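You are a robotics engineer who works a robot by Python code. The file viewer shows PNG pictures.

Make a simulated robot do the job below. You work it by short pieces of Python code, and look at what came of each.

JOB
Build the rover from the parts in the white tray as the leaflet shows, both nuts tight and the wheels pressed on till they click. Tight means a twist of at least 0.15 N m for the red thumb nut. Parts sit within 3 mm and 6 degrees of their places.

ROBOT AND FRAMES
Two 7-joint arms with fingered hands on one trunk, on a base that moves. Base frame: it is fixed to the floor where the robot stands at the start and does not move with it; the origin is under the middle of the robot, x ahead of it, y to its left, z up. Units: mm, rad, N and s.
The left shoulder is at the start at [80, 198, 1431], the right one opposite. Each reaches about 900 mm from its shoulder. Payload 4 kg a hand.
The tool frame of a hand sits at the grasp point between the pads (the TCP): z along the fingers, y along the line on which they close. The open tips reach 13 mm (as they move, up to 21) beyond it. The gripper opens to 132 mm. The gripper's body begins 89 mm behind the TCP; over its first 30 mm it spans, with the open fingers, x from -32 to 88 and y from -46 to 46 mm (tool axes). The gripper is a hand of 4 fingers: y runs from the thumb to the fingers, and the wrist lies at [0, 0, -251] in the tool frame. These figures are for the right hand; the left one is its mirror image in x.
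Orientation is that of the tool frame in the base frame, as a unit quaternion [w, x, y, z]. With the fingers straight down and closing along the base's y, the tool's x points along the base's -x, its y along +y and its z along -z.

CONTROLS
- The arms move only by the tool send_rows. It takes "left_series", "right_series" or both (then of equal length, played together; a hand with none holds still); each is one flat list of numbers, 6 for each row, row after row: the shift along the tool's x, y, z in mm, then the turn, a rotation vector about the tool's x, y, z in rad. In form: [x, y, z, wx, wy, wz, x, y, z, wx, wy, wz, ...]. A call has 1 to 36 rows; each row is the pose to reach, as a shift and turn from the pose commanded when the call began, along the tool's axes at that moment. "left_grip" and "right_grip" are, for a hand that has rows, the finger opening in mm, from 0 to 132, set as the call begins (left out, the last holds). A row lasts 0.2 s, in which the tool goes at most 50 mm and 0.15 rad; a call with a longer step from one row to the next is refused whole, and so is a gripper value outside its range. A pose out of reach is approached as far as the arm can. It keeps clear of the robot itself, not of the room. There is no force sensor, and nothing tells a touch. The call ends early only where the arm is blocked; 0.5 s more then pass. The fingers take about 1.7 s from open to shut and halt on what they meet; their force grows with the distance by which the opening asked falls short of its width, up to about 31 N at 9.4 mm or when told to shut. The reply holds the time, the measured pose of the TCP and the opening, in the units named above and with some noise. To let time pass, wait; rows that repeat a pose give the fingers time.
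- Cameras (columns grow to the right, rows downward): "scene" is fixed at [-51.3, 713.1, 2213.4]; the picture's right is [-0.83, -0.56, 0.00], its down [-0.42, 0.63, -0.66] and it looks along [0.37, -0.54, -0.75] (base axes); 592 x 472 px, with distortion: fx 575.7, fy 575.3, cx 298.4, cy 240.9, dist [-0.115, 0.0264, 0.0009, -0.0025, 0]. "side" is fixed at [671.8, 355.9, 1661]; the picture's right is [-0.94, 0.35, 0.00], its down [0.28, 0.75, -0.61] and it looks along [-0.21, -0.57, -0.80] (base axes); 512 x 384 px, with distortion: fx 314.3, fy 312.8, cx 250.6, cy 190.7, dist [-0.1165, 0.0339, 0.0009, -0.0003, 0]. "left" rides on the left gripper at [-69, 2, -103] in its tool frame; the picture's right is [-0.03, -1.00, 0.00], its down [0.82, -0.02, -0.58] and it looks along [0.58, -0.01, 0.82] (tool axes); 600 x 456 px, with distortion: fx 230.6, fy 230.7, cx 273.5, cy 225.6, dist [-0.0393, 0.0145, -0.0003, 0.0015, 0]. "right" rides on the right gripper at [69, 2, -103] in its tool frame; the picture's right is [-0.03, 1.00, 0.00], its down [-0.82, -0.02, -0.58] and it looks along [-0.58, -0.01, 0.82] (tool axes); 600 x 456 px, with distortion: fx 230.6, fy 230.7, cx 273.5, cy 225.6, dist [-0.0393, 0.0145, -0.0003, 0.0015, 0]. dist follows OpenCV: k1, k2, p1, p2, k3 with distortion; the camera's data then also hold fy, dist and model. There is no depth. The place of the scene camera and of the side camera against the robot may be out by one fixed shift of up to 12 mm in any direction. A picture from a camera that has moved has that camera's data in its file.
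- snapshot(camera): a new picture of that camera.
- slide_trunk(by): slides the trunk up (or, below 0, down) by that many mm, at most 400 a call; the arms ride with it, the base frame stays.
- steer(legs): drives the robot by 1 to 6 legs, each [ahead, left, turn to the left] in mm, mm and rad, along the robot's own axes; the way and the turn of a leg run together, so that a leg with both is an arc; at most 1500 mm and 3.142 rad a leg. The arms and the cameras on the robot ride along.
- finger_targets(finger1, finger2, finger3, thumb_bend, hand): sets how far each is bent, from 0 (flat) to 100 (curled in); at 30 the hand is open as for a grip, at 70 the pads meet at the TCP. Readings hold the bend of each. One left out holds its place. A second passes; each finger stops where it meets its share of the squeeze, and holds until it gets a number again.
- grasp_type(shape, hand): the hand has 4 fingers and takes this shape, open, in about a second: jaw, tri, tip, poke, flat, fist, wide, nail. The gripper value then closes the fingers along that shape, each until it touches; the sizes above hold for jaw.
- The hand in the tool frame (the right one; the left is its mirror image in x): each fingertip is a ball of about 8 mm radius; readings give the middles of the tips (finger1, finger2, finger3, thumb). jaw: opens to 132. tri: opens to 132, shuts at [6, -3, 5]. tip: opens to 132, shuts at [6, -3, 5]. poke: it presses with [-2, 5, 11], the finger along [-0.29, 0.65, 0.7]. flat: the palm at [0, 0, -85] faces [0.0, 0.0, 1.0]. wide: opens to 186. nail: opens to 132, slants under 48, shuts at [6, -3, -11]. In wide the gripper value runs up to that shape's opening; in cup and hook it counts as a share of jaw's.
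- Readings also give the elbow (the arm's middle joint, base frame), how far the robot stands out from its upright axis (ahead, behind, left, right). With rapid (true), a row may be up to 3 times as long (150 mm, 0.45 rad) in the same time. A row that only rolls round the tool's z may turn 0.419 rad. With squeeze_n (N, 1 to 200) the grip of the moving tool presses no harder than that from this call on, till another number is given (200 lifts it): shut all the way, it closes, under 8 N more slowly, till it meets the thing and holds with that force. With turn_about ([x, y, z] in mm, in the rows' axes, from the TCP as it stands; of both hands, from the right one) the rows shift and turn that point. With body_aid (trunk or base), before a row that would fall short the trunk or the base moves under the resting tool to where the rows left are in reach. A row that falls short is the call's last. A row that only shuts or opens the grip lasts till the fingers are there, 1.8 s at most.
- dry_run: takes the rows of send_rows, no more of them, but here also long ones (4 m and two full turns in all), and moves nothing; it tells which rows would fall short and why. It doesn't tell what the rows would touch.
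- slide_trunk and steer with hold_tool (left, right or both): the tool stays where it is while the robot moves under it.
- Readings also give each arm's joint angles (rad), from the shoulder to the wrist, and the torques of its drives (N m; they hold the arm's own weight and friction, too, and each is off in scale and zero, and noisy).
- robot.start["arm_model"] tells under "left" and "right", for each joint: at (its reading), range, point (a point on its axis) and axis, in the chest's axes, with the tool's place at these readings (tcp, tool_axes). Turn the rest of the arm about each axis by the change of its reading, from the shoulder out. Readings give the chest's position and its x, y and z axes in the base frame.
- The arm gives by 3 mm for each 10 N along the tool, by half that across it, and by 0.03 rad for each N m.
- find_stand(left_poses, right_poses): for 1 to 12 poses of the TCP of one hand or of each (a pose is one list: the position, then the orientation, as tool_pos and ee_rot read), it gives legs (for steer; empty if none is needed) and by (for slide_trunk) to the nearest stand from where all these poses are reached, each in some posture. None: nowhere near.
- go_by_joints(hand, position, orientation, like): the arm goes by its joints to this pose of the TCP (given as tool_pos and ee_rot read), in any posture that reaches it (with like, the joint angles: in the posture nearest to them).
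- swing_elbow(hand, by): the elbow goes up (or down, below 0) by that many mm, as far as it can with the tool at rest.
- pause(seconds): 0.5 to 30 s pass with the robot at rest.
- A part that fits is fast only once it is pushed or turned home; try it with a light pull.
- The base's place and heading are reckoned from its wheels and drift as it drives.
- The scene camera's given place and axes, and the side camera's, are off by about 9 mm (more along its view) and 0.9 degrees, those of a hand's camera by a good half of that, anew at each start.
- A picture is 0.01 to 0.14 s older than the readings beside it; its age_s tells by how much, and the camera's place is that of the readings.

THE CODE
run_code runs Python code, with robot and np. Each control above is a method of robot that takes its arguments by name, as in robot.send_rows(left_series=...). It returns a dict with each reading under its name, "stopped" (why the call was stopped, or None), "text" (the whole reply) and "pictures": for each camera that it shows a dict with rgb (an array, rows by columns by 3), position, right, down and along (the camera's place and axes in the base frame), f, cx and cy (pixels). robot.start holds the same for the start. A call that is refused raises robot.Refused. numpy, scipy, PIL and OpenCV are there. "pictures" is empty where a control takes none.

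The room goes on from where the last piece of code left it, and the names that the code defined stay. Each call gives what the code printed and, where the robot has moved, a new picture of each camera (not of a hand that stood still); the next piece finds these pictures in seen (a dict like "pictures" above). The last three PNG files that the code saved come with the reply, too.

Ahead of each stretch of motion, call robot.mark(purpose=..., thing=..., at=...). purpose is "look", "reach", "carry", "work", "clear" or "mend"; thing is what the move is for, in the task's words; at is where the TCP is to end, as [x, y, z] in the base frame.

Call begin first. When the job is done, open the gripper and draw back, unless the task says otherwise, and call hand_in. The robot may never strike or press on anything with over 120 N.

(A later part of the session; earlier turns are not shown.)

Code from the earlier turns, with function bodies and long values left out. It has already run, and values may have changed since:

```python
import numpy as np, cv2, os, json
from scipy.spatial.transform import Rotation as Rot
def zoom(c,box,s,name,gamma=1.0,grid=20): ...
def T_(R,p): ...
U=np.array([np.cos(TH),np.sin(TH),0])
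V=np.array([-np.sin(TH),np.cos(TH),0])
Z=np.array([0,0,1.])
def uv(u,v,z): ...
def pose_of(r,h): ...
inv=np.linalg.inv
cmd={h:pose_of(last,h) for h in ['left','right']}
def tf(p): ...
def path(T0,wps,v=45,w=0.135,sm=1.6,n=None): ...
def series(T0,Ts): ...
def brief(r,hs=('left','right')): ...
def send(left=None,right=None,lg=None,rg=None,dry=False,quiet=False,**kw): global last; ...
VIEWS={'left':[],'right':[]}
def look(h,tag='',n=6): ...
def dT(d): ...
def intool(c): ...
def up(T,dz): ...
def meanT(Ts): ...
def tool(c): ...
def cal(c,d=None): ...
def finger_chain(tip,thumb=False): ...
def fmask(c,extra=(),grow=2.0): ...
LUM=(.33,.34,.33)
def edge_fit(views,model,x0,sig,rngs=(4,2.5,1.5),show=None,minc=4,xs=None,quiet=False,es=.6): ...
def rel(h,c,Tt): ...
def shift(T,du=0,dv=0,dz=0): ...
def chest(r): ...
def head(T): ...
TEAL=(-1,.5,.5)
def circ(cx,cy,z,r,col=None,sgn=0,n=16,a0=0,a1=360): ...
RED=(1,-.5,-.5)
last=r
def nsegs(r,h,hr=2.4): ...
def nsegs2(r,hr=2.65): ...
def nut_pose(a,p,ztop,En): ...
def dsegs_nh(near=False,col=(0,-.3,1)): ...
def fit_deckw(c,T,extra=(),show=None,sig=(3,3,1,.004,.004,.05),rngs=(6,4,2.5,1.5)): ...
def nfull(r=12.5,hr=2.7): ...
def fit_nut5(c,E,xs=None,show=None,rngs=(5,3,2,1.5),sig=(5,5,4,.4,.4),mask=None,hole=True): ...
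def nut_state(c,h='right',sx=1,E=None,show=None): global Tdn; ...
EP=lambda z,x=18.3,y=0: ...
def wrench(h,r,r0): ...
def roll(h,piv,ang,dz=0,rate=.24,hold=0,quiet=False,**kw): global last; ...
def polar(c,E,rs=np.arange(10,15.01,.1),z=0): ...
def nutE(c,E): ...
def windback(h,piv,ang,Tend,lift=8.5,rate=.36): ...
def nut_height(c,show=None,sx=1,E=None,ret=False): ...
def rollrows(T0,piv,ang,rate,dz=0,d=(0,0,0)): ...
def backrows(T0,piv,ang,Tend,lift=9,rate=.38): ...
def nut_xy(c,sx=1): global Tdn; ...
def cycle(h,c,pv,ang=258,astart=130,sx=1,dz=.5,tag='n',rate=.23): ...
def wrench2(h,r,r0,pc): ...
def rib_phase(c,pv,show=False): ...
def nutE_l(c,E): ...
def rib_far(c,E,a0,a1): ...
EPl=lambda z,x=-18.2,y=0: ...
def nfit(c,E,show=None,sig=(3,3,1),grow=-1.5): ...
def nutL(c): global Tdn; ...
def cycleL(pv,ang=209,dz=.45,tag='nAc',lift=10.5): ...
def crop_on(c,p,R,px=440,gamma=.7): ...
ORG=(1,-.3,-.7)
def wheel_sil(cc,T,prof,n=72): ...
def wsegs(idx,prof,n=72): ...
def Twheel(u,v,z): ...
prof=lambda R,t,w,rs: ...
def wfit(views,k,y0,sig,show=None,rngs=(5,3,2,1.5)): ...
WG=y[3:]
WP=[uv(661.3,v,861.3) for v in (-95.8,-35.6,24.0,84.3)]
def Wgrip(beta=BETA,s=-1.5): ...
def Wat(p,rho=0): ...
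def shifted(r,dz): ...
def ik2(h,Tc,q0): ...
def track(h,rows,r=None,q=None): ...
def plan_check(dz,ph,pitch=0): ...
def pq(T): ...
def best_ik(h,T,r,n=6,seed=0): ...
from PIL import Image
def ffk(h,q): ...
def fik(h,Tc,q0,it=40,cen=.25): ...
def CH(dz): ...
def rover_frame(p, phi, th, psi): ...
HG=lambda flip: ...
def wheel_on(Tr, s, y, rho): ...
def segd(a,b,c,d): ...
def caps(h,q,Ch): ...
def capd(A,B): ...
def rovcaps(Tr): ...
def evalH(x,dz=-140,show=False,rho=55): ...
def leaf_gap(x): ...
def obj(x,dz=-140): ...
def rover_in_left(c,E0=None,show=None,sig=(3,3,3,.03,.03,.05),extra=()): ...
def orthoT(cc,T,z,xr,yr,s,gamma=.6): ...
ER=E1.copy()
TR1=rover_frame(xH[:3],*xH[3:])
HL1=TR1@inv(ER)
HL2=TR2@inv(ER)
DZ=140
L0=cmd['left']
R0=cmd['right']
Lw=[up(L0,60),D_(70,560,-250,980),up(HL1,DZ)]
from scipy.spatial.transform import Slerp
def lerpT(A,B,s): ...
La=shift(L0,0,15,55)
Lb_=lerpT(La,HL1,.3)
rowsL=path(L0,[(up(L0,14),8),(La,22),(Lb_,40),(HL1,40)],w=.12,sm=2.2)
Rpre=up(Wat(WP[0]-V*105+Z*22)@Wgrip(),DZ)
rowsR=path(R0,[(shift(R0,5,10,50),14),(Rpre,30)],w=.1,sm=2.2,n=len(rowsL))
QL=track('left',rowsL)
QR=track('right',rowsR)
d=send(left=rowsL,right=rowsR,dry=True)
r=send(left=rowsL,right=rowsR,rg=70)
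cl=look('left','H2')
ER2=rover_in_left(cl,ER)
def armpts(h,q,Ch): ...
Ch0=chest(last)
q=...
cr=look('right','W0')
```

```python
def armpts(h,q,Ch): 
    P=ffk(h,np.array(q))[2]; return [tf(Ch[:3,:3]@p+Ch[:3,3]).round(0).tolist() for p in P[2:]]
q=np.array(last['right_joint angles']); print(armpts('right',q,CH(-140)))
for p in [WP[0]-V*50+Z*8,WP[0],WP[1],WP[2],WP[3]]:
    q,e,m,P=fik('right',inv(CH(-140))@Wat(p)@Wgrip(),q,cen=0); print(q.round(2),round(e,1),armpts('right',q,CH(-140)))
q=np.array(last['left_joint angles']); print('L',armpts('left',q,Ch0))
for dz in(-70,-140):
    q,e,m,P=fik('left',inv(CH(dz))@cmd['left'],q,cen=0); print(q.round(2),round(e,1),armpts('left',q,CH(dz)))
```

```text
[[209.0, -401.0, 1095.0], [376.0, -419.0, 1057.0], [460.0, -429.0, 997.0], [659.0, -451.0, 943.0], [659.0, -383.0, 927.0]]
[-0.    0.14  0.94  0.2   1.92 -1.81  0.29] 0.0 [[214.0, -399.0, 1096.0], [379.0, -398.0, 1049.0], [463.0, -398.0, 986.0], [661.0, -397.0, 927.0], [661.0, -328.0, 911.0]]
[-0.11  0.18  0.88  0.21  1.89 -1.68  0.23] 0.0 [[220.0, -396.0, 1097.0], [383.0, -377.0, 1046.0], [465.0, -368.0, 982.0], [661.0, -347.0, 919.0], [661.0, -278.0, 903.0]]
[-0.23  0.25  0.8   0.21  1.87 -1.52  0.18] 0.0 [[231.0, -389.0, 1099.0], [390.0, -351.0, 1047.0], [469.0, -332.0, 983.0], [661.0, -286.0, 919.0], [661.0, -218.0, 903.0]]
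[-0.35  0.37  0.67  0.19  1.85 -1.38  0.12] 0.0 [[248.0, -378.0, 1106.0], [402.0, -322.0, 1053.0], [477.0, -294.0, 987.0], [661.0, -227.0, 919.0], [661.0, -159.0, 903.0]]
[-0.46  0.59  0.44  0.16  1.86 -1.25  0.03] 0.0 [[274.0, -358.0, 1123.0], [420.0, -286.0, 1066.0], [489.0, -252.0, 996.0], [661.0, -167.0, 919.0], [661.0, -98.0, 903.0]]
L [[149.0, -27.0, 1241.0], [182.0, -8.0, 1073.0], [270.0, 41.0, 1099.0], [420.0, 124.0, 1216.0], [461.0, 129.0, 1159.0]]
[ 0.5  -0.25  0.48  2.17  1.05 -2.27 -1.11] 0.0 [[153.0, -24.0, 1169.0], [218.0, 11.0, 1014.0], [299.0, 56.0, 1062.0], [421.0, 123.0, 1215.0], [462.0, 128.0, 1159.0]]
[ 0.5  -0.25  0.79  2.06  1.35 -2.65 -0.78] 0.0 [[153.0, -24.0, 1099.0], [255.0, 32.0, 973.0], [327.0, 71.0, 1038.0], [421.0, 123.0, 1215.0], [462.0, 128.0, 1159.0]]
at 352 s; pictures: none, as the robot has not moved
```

```python
robot.mark(purpose='reach',thing='first wheel',at=up(cmd['right'],-140)[:3,3].round(1).tolist())
r=robot.slide_trunk(by=-140,hold_tool='left'); last=r; print(r['text'])
cmd['right']=up(cmd['right'],-140)
brief(r); print(r['chest position'])
cr=look('right','W1a'); cl=look('left','H3')
print('R',tf(tool(cr)[:3,3]-cmd['right'][:3,3]),'L',tf(tool(cl)[:3,3]-cmd['left'][:3,3]))
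Image.fromarray(cr['rgb']).resize((1200,912),Image.LANCZOS).save('w0.png')
```

```text
time: 355.9
left_tool_pos: [542.7, 219.2, 1011.7]
left_ee_rot: [-0.056, 0.948, 0.075, 0.303]
left_opening: 85.0
left_shape: jaw
left_bend: [45.0, 45.0, 43.0, 44.0]
left_fingertips: [[-17.6, 50.0, 5.1], [17.3, 50.0, 5.2], [17.5, -52.0, 4.9], [-19.3, -52.7, 5.0]]
left_joint angles: [0.504, -0.093, 0.41, 2.267, 1.323, -2.62, -0.813]
left_joint torques: [0.0, 9.36, 9.69, 6.7, 0.13, 0.78, -0.14]
left_elbow: [245.1, 66.9, 976.1]
right_tool_pos: [681.8, -111.4, 900.4]
right_ee_rot: [-0.469, 0.515, 0.59, 0.408]
right_opening: 69.7
right_shape: tri
right_bend: [49.0, 49.0, 49.0, 49.0]
right_fingertips: [[17.8, 42.7, 4.6], [-17.9, 43.2, 5.4], [-18.0, -43.4, 5.3], [17.7, -43.3, 4.3]]
right_joint angles: [0.113, 0.136, 0.855, 0.342, 1.974, -1.983, 0.396]
right_joint torques: [-0.63, 13.29, 10.76, 5.57, 1.05, 0.28, -0.02]
right_elbow: [427.7, -364.6, 1063.7]
right hand out of reach, approached as far as the arm can: row 1
trunk travel left (down, up): [-702.0, 138.0]
robot x, y, heading: [135.6, -186.3, 0.145]
stands out: [622.0, 275.0, 414.0, 300.0]
chest position: [139.0, -184.0, 1292.4]
chest axes: [[0.99, 0.1408, -0.0025], [-0.1408, 0.99, -0.0006], [0.0024, 0.0009, 1.0]]
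left uvz [ 568.   141.3 1011.7] meas-cmd [ 0.5  1.1 -0. ] [ 0.003 -0.     0.002] open 85.0 q [0.5, -0.09, 0.41, 2.27, 1.32, -2.62, -0.81] tau [0.0, 9.36, 9.69, 6.7, 0.13, 0.78, -0.14]
right uvz [ 659.6 -205.5  900.4] meas-cmd [-1.7  1.2 16.1] [-0.002  0.002 -0.003] open 69.7 q [0.11, 0.14, 0.86, 0.34, 1.97, -1.98, 0.4] tau [-0.63, 13.29, 10.76, 5.57, 1.05, 0.28, -0.02]
t 355.9 stopped None [] trunk [-702.0, 138.0]
[139.0, -184.0, 1292.4]
R [-0.22562853  1.01575821 15.63312782] L [0.70516794 1.44046483 0.38222433]
at 356 s; pictures: scene, right, side, w0.png
```

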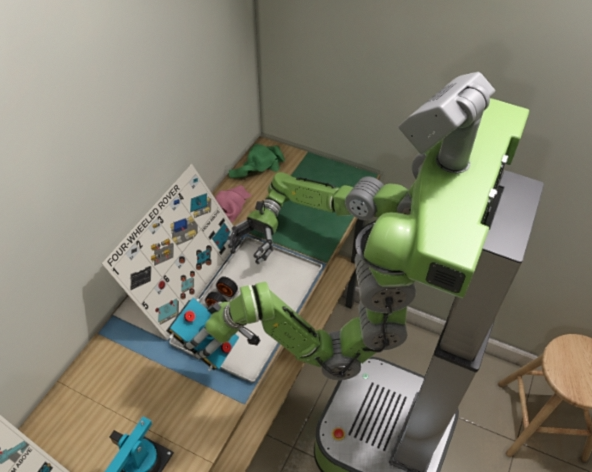

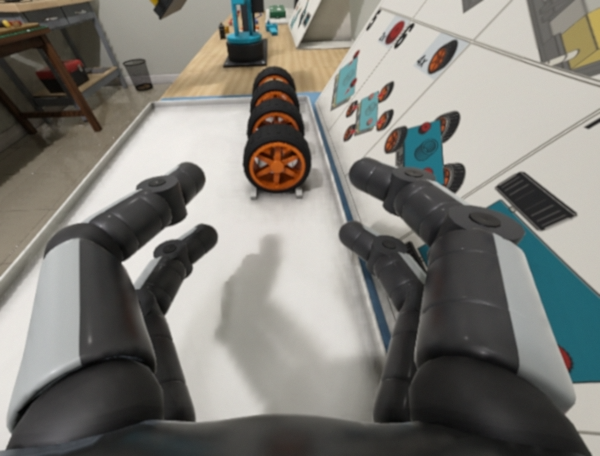

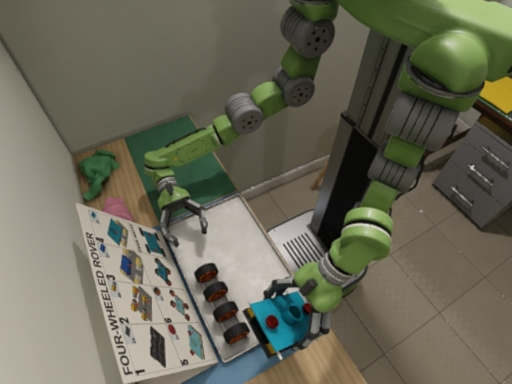

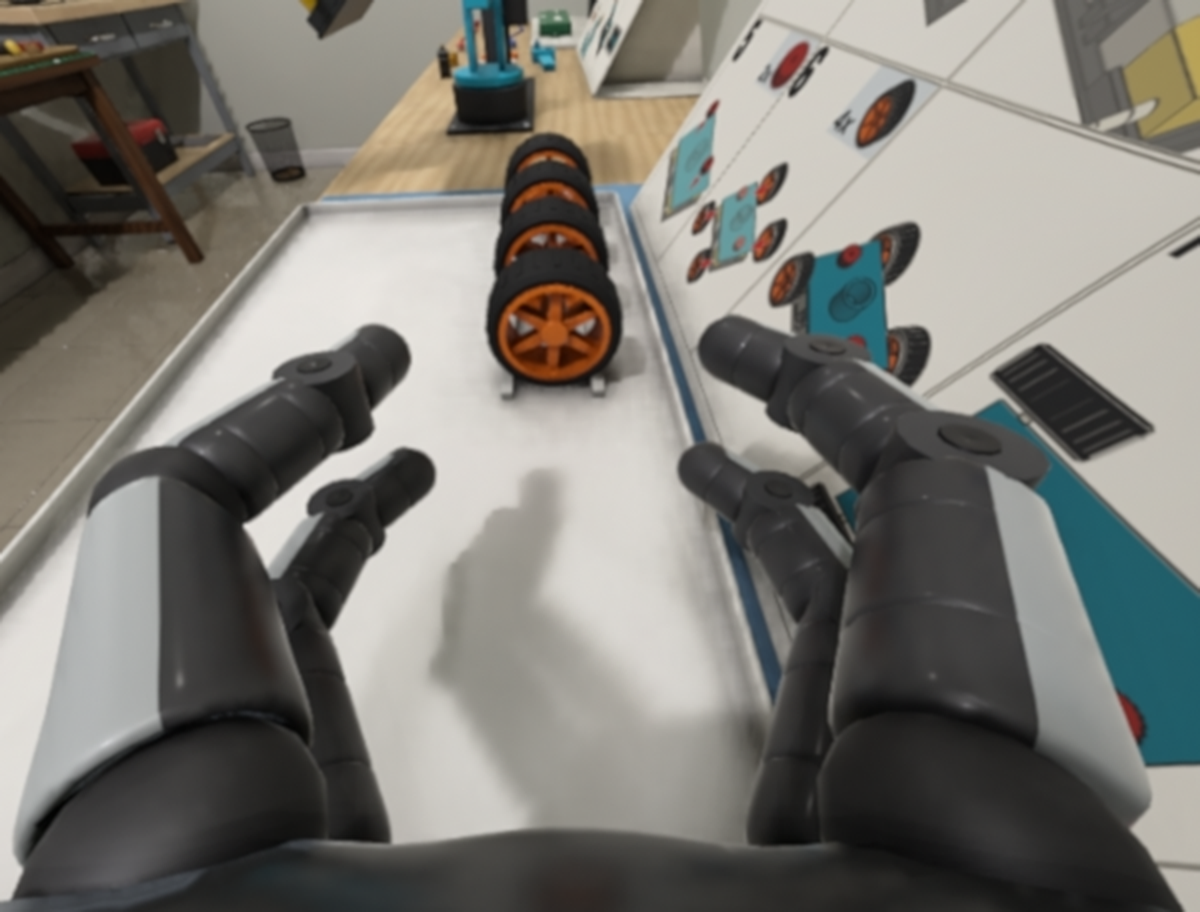

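```python
cmd['right']=tool(cr).copy(); cmd['right']=meanT([tool(cr),pose_of(last,'right')])
print(LUM,ORG,RED,TEAL)
def wheel_model(cc,T,sil=True,amax=None):
    S=circ(0,0,-WG[2]/2,WG[4],ORG,-1,48)
    if sil:
        pf=prof(*WG[:4]); S2=wsegs(wheel_sil(cc,T,pf),pf)
        if amax is not None: S2=[s for s in S2 if (s[0][0]+s[1][0])/2<amax]
        S+=S2
    return S
def wheel_fit(views,T0,sig=(3,3,3,.02,.02),amax=None,sil=True,show=None,rngs=(5,3,2,1.5),tl=False,quiet=False):
    cs=[(intool(c) if tl else cal(c)) for c in views]; T=T0.copy()
    for it in range(2):
        SS=[wheel_model(cc,T,sil,amax) for cc in cs]; x0=np.zeros(5) if it==0 else x
        x=edge_fit([(cc,fmask(c)) for cc,c in zip(cs,views)],lambda y,j:(SS[j],T0@dT(np.r_[y,0])),np.zeros(5),sig,xs=x0,rngs=rngs if it==0 else (2,1.5),show=show if it else None,minc=3,quiet=quiet or it==0)
        T=T0@dT(np.r_[x,0])
    return T
Tw1=wheel_fit([cr],Wat(WP[0]),amax=5,show='w0.png'); print(tf(Tw1[:3,3]))
Tw1b=wheel_fit([VIEWS['right'][-2]],Wat(WP[0]),amax=5); print(tf(Tw1b[:3,3]))
```

```text
(0.33, 0.34, 0.33) (1, -0.3, -0.7) (1, -0.5, -0.5) (-1, 0.5, 0.5)
edge n 86 med|r| px 0.12 x [-3.323, 1.093, 0.798, 0.0, -0.004] sd [0.545, 0.111, 0.68, 0.009, 0.009]
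[662.3927431  -95.0022217  857.97694288]
edge n 93 med|r| px 0.12 x [-4.661, 0.396, -0.138, 0.0, -0.011] sd [1.249, 0.149, 0.87, 0.009, 0.008]
[661.6956555  -95.93790305 856.6391847 ]
at 356 s; pictures: w0.png
```

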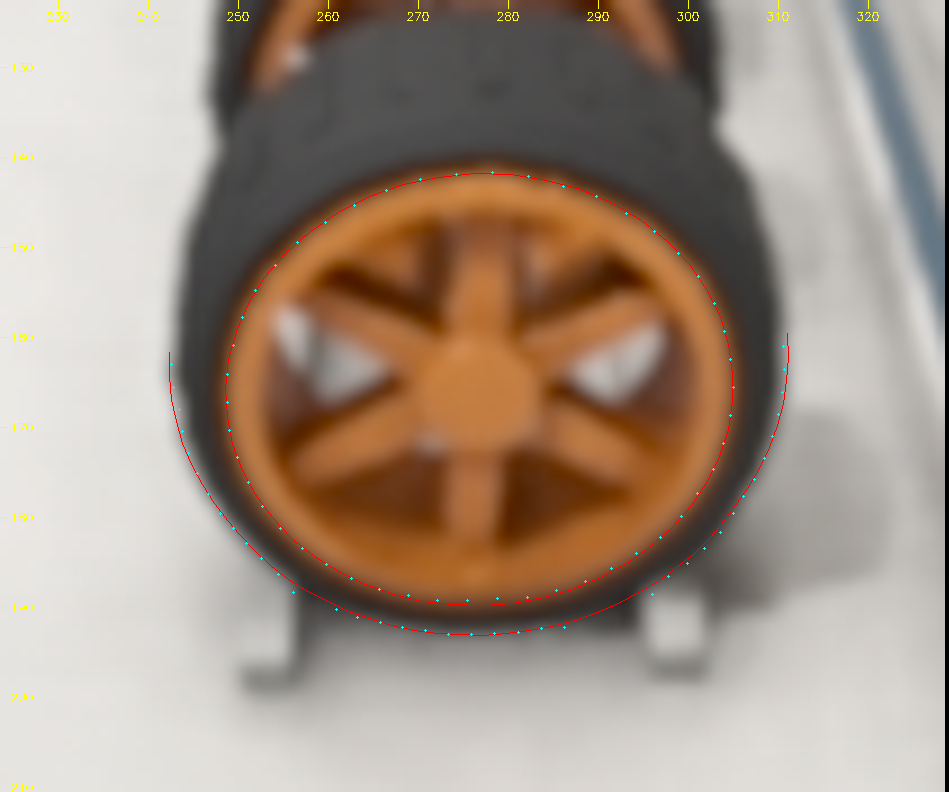

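```python
pw=WP[0]+U*.7
Tpre=Wat(pw-V*30+Z*2.5)@Wgrip()
robot.mark(purpose='reach',thing='first wheel',at=(Wat(pw)@Wgrip())[:3,3].round(1).tolist())
r=send(right=path(cmd['right'],[(Tpre,24)]))
cr=look('right','W1b')
Tw1=wheel_fit([cr],Wat(pw-Z*1.5),amax=5,show='w0.png'); print(tf(Tw1[:3,3]))
print('wheel in tool',(inv(tool(cr))@Tw1)[:3,3].round(1),'goal',inv(Wgrip())[:3,3].round(1), r['chest position'])
Image.fromarray(cr['rgb']).resize((1200,912),Image.LANCZOS).save('w1.png')
```

```text
right uvz [ 661.6 -134.1  863.2] meas-cmd [-0.4 -2.4 -1.6] [-0.002  0.002 -0.003] open 69.7 q [-0.04, 0.23, 0.68, 0.33, 1.91, -1.75, 0.23] tau [-0.39, 13.65, 10.52, 5.38, 1.05, 0.08, 0.01]
t 358.1 stopped None [] trunk [-702.0, 138.0]
edge n 98 med|r| px 0.14 x [-2.979, 0.069, -0.409, 0.003, 0.003] sd [0.284, 0.078, 0.302, 0.005, 0.006]
[662.06899351 -96.20919986 856.82063041]
wheel in tool [ 2.1 -0.2 37.8] goal [0.3 0.  6. ] [139.1, -183.7, 1292.4]
at 358 s; pictures: scene, right, side, w0.png, w1.png
```

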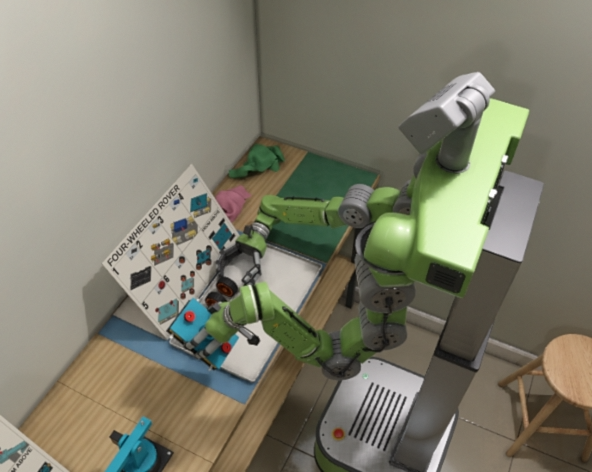

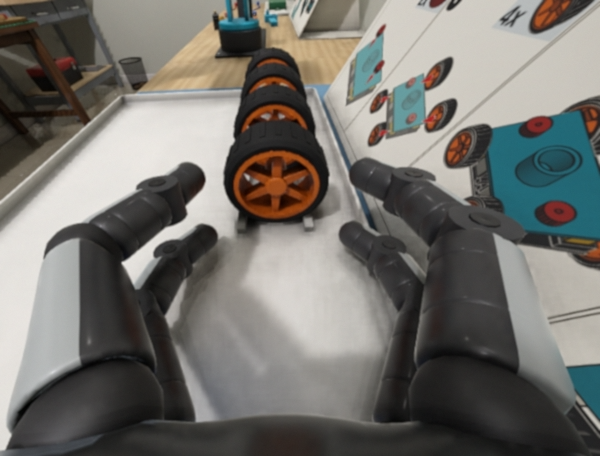

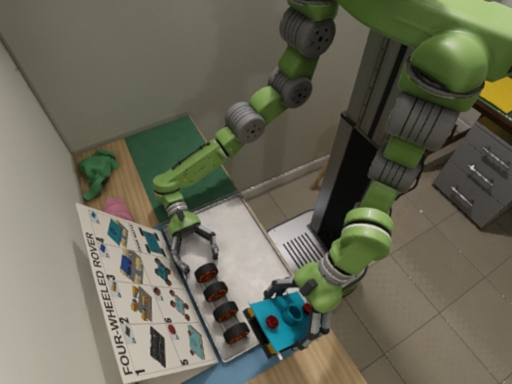

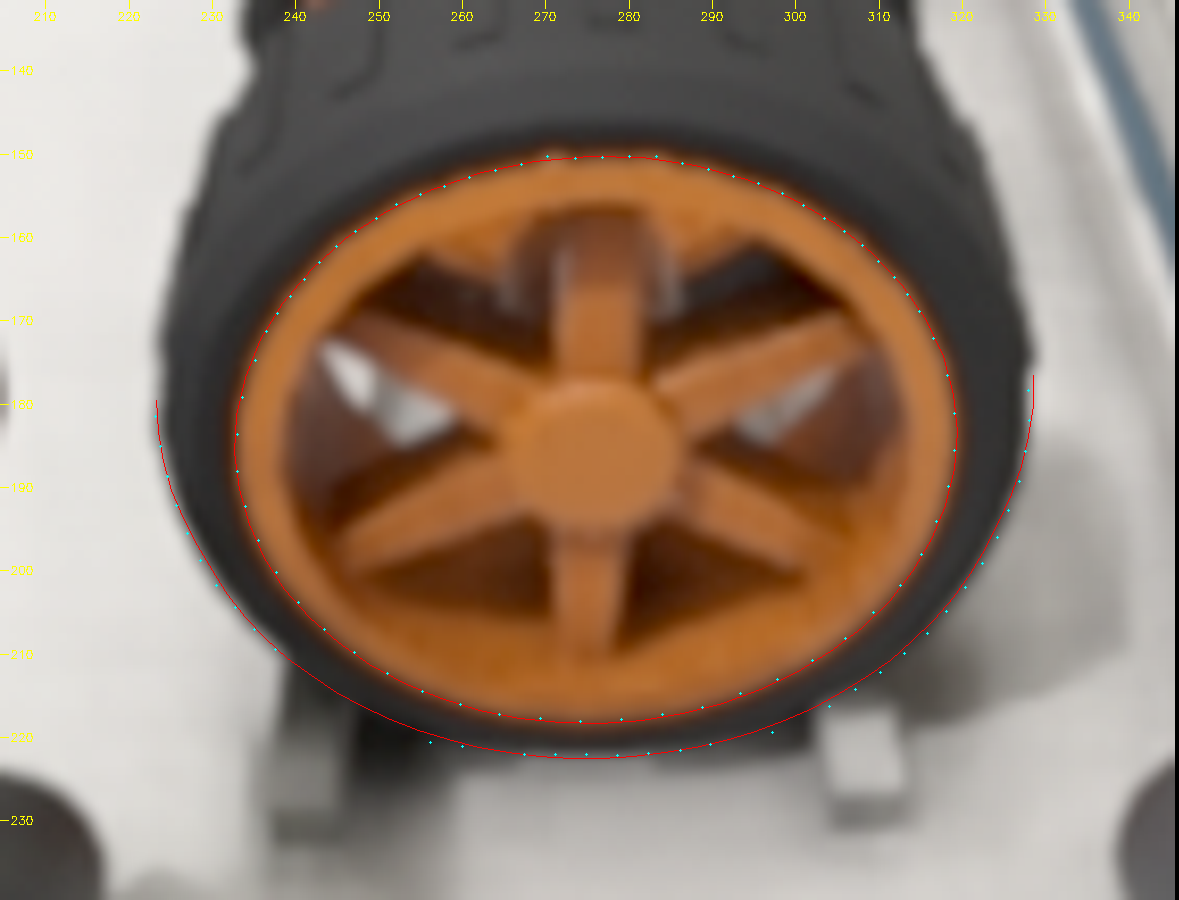

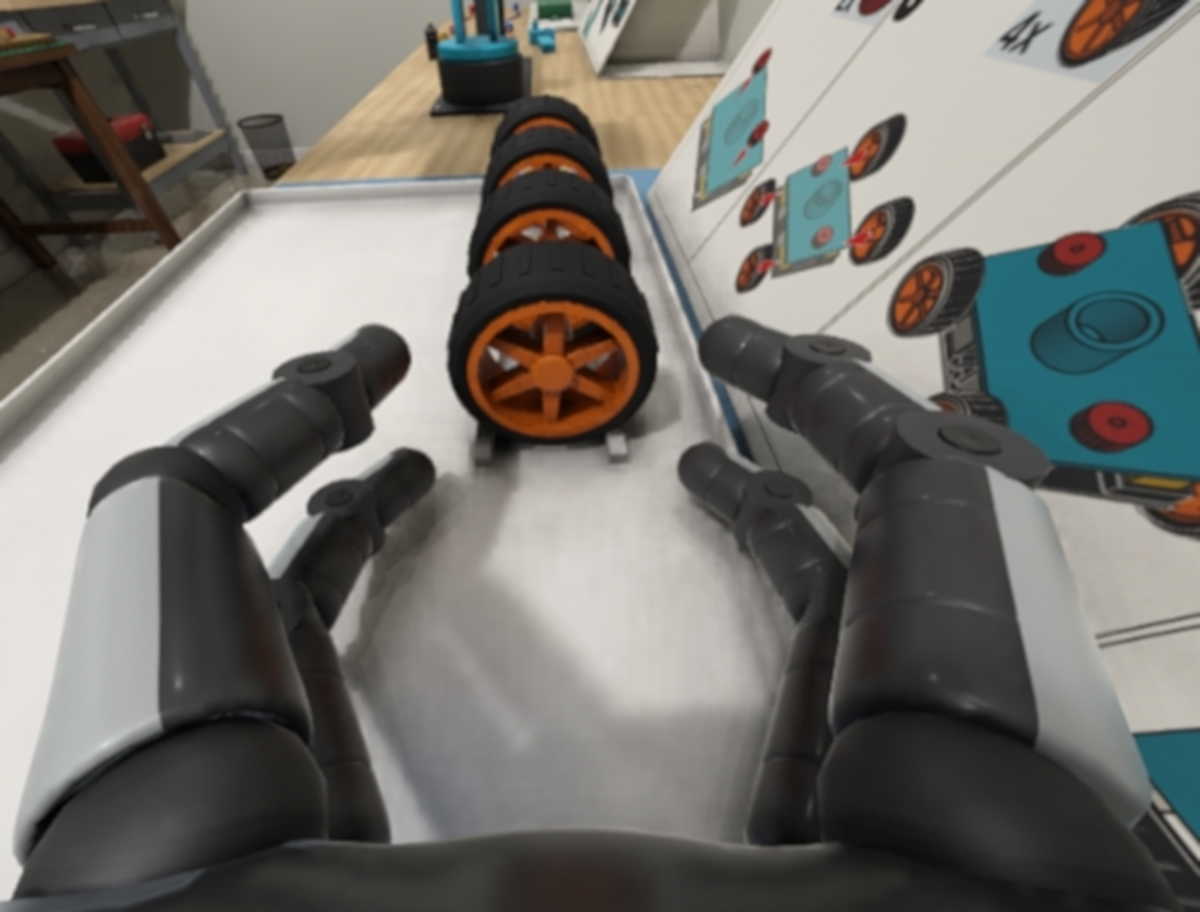

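```python
Tg=rel('right',cr,Wat(Tw1[:3,3]+Z*.7)@Wgrip())
r_free=last
r=send(right=path(cmd['right'],[(shift(Tg,0,-14,.5),12),(Tg,10)]))
cr=look('right','W1c')
Ew=wheel_fit([cr],inv(Wgrip()),amax=None,show='w0.png',tl=True); print('wheel in tool',Ew[:3,3].round(1),'goal',inv(Wgrip())[:3,3].round(1))
Image.fromarray(cr['rgb']).resize((1200,912),Image.LANCZOS).save('w1.png')
```

```text
right uvz [ 661.7 -102.8  859.5] meas-cmd [-0.1 -2.5 -0.6] [-0.005 -0.005 -0.001] open 69.7 q [-0.11, 0.27, 0.63, 0.33, 1.89, -1.67, 0.18] tau [-1.31, 12.67, 9.52, 4.78, 0.43, 0.22, 0.08]
t 359.5 stopped None [] trunk [-702.0, 138.0]
edge n 158 med|r| px 0.25 x [-0.894, 0.001, -1.118, 0.001, 0.017] sd [0.138, 0.05, 0.127, 0.004, 0.003]
wheel in tool [-0.8  0.   5.1] goal [0.3 0.  6. ]
at 360 s; pictures: scene, right, side, w0.png, w1.png
```

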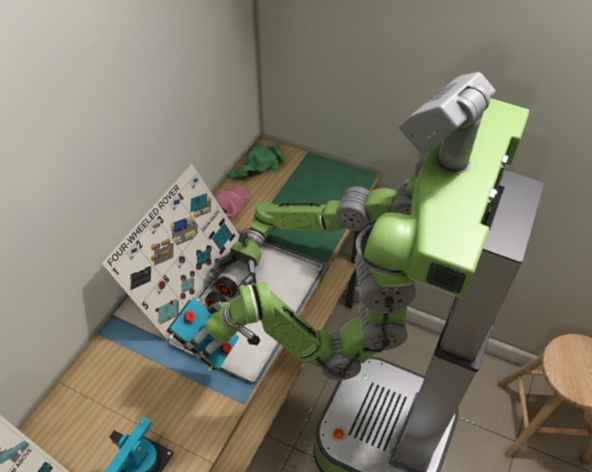

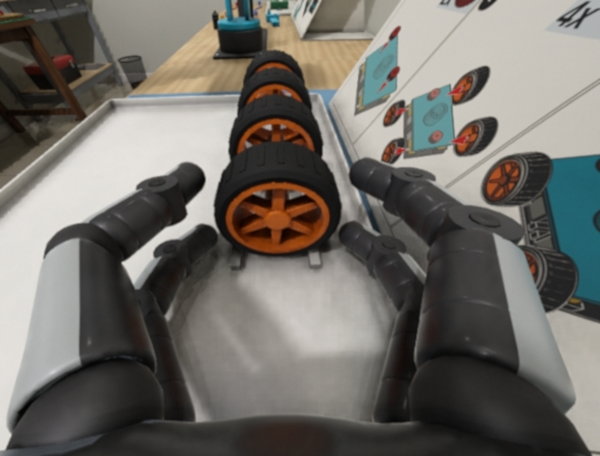

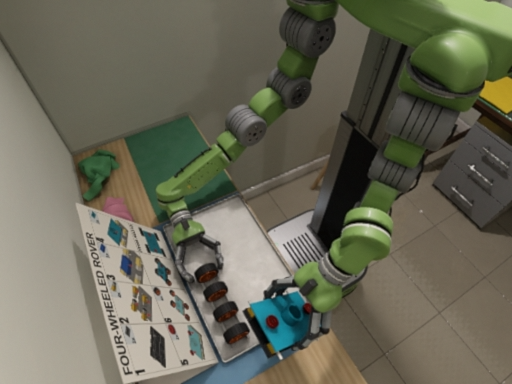

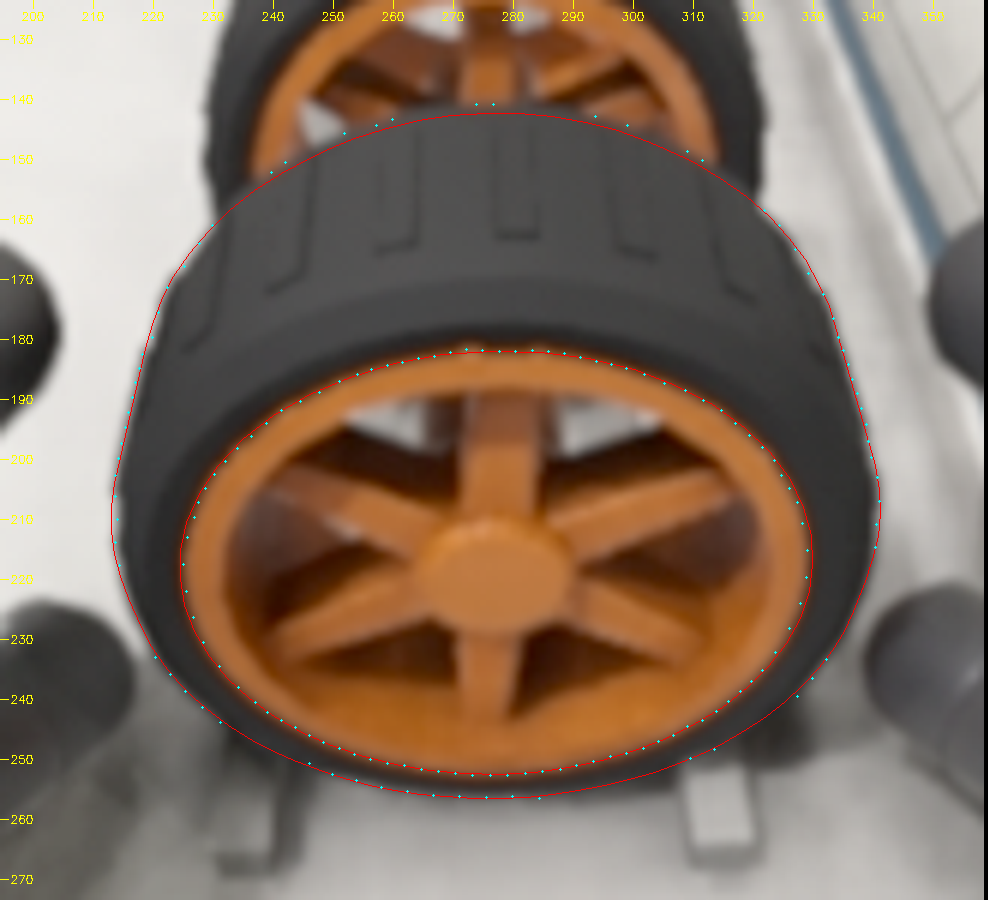

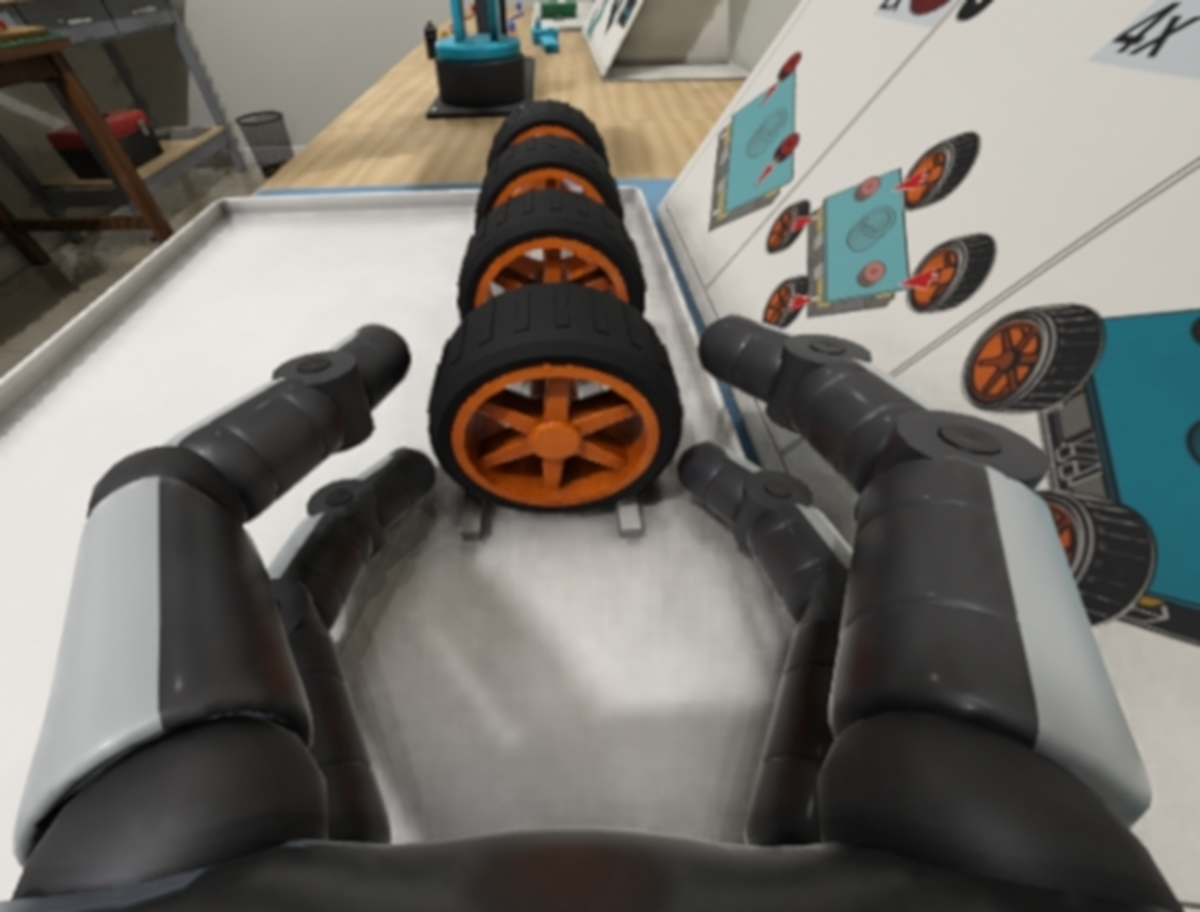

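```python
wrench('right',last,r_free)
T0=cmd['right']
r=send(right=[T0],rg=0,squeeze_n=200); print(r['right_fingertips'],r['right_bend']); wrench('right',last,r_free)
cr=look('right','W1d')
Ew=wheel_fit([cr],Ew,show='w0.png',tl=True,sig=(3,3,3,.1,.1)); print('wheel in tool',Ew[:3,3].round(1),Ew[:3,2].round(3))
Image.fromarray(cr['rgb']).resize((1200,912),Image.LANCZOS).save('w1.png')
```

```text
F(u,v,z) [-0.9 -2.6  2.7] F tool [ 2.1 -0.9 -3.2] M tool [ 0.04  0.24 -0.07] dtau [-0.92, -0.98, -1.0, -0.6, -0.62, 0.14, 0.07]
right uvz [ 662.5 -101.3  860. ] meas-cmd [ 0.8 -1.  -0.1] [-0.    -0.001  0.   ] open 49.6 q [-0.11, 0.28, 0.62, 0.33, 1.9, -1.68, 0.18] tau [-0.34, 14.25, 10.18, 5.36, 0.96, 0.14, -0.06]
t 360.8 stopped None [] trunk [-702.0, 138.0]
[[18.2, 32.2, 4.7], [-18.1, 31.8, 5.2], [-18.2, -31.8, 5.0], [19.5, -32.3, 5.2]] [55.0, 56.0, 56.0, 55.0]
F(u,v,z) [-3.2 -0.6  2. ] F tool [ 1.8 -3.2 -1. ] M tool [-0.65 -0.31  0.07] dtau [0.05, 0.6, -0.34, -0.02, -0.09, 0.06, -0.07]
edge n 114 med|r| px 0.16 x [0.662, 0.206, -1.15, -0.004, -0.029] sd [0.23, 0.08, 0.198, 0.004, 0.003]
wheel in tool [-0.4  0.2  3.8] [0.213 0.003 0.977]
at 361 s; pictures: scene, right, side, w0.png, w1.png
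```

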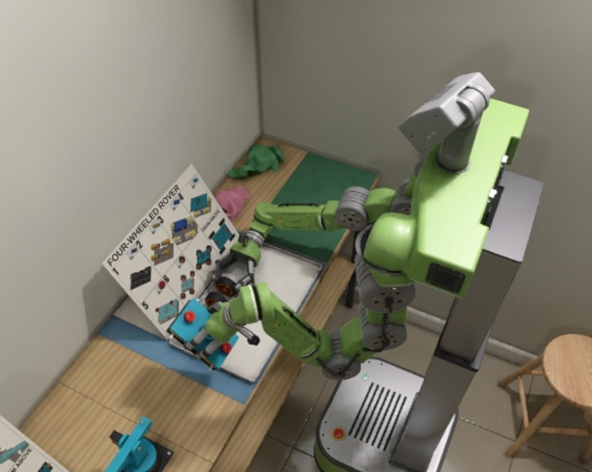

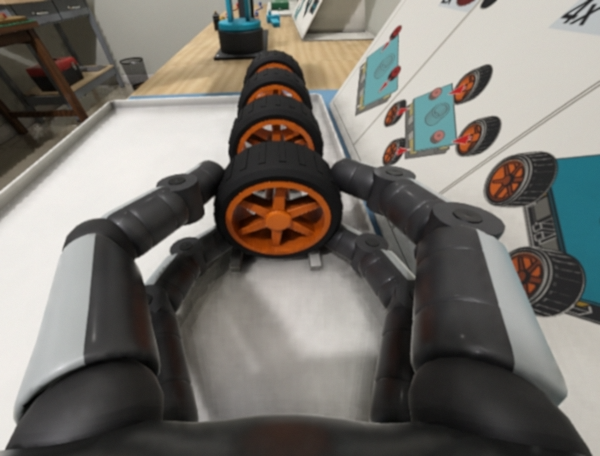

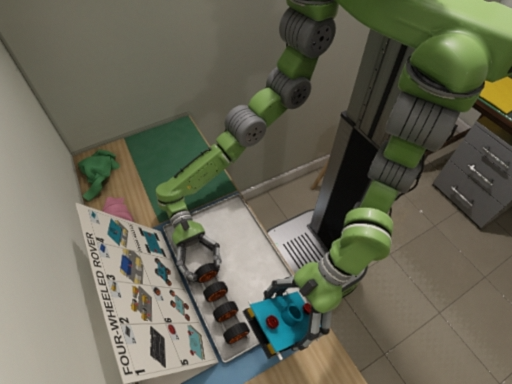

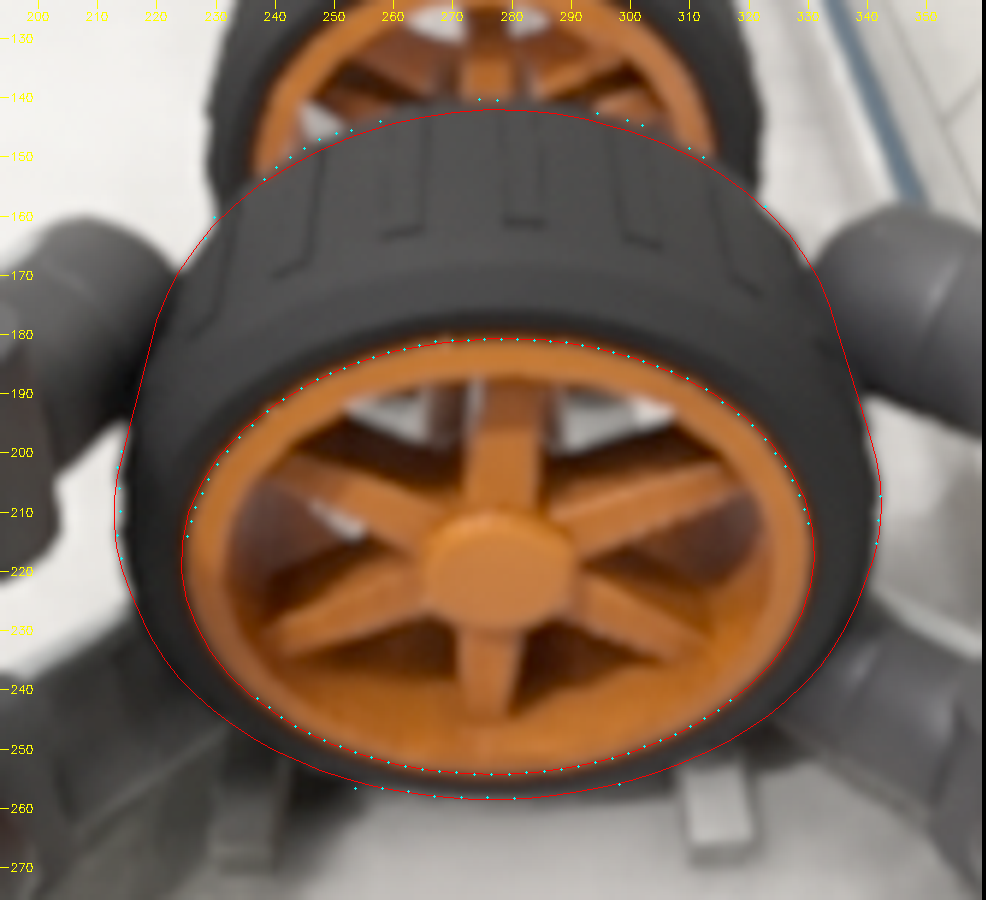

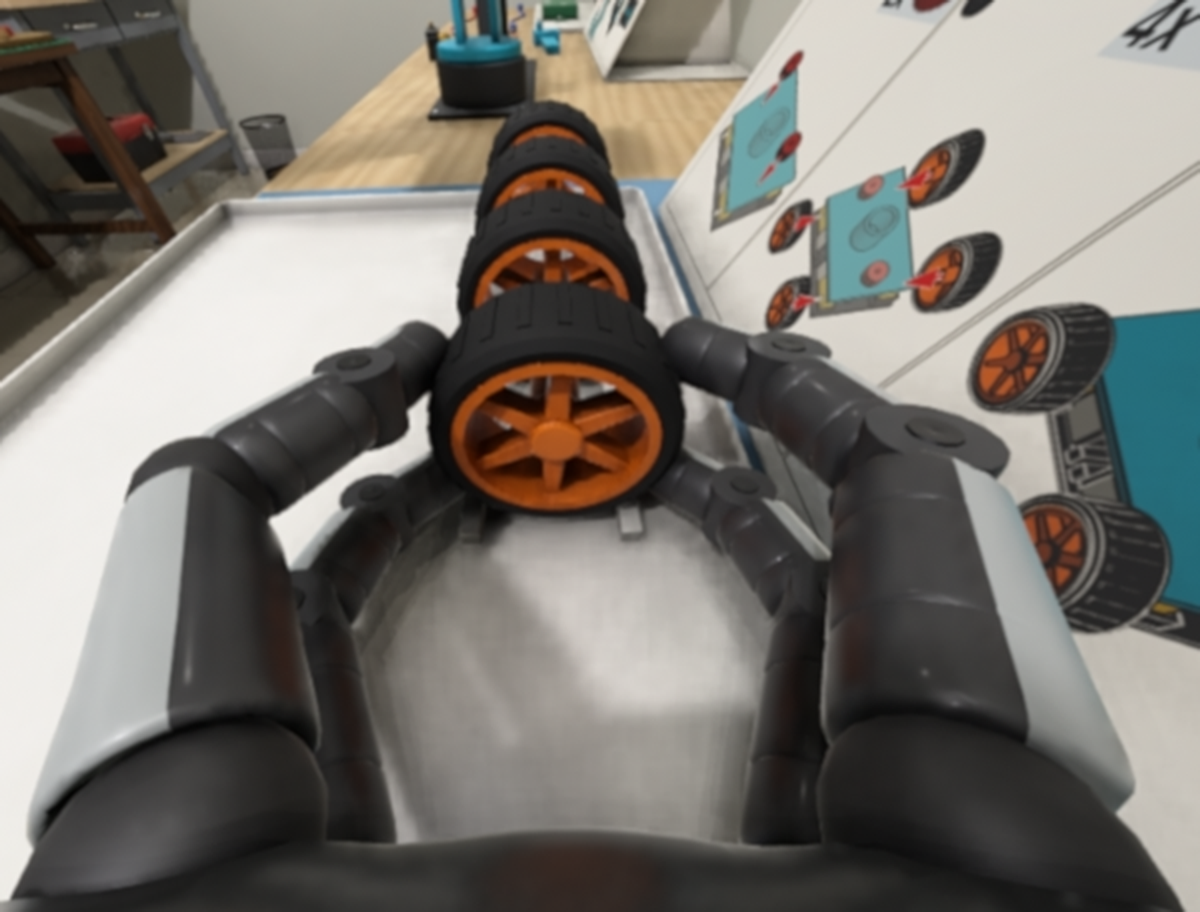

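```python
def chains(T,tips):
    out=[]
    for t in tips:
        ch=finger_chain(np.array(t)); P=ch@T[:3,:3].T+T[:3,3]; out+=[(P[0],P[1],9.5),(P[1],P[2],12),(P[2],P[3],14)]
    return out
ER=rover_in_left(cl,ER2)
TRv=tool(cl)@ER; print('rover',tf(TRv[:3,3]).round(1),tf(TRv[:3,1]).round(3))
for s in (-1,1):
    print(s,[(rho,round(capd(chains(tool(cl),last['left_fingertips']),chains(wheel_on(TRv,s,64,-rho*s)@inv(Ew),last['right_fingertips'])),1)) for rho in (40,47,55,62,70,80,90)])
T0=cmd['right']; Tso=wheel_on(TRv,-1,150,60)@inv(Ew)
w1=shift(T0,0,-4,22); w2=lerpT(w1,Tso,.3); w2[:3,3]=uv(605,-100,945)
rows=path(T0,[(w1,11),(w2,30),(Tso,30)],w=.12); track('right',rows); print(len(rows),tf(Tso[:3,3]))
robot.mark(purpose='carry',thing='first wheel',at=(wheel_on(TRv,-1,65,60)@inv(Ew))[:3,3].round(1).tolist())
r=send(right=rows); print(r['right_fingertips'], r['chest position']); brief(r,('left',))
cr=look('right','W1e'); cl=look('left','W1e')
Image.fromarray(cr['rgb']).resize((1200,912),Image.LANCZOS).save('w1.png')
Image.fromarray(cl['rgb']).resize((1200,912),Image.LANCZOS).save('w2.png')
```

```text
edge n 283 med|r| px 0.33 x [0.037, 0.128, 0.198, -0.006, 0.002, -0.001] sd [0.02, 0.039, 0.051, 0.001, 0.001, 0.001]
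rover [ 562.7  140.9 1018.1] [ 0.01  -1.    -0.002]
-1 [(40, np.float64(-3.3)), (47, np.float64(-0.2)), (55, np.float64(4.1)), (62, np.float64(8.2)), (70, np.float64(13.0)), (80, np.float64(11.8)), (90, np.float64(5.9))]
1 [(40, np.float64(-5.0)), (47, np.float64(-2.1)), (55, np.float64(2.2)), (62, np.float64(6.4)), (70, np.float64(11.3)), (80, np.float64(10.9)), (90, np.float64(5.3))]
right n 11 err 0.0  min [-0.37, -0.3, 0.52, 0.45, 1.8, -1.78, 0.24] max [-0.1, 0.29, 0.93, 1.06, 1.9, -1.58, 1.02]
11 [525.91487324 -13.04145792 966.98289621]
right uvz [525.6 -15.8 965.8] meas-cmd [-0.3 -2.8 -1.2] [-0.003  0.004 -0.001] open 49.1 q [-0.37, -0.45, 1.31, 0.69, 1.83, -1.54, 0.87] tau [-0.49, 9.13, 11.11, 6.16, 1.2, 0.32, -0.08]
t 363.5 stopped None [] trunk [-702.0, 138.0]
[[18.2, 32.2, 4.7], [-18.1, 31.8, 5.2], [-18.3, -31.4, 3.3], [20.2, -30.1, 4.5]] [138.4, -183.1, 1293.2]
left uvz [ 568.1  141.8 1011.5] meas-cmd [ 0.7  1.6 -0.2] [ 0.002  0.001 -0.001] open 84.9 q [0.5, -0.09, 0.41, 2.26, 1.32, -2.62, -0.81] tau [0.43, 8.84, 9.87, 6.91, 0.22, 0.75, -0.12]
t 363.5 stopped None [] trunk [-702.0, 138.0]
at 364 s; pictures: scene, right, side, w1.png, w2.png
```

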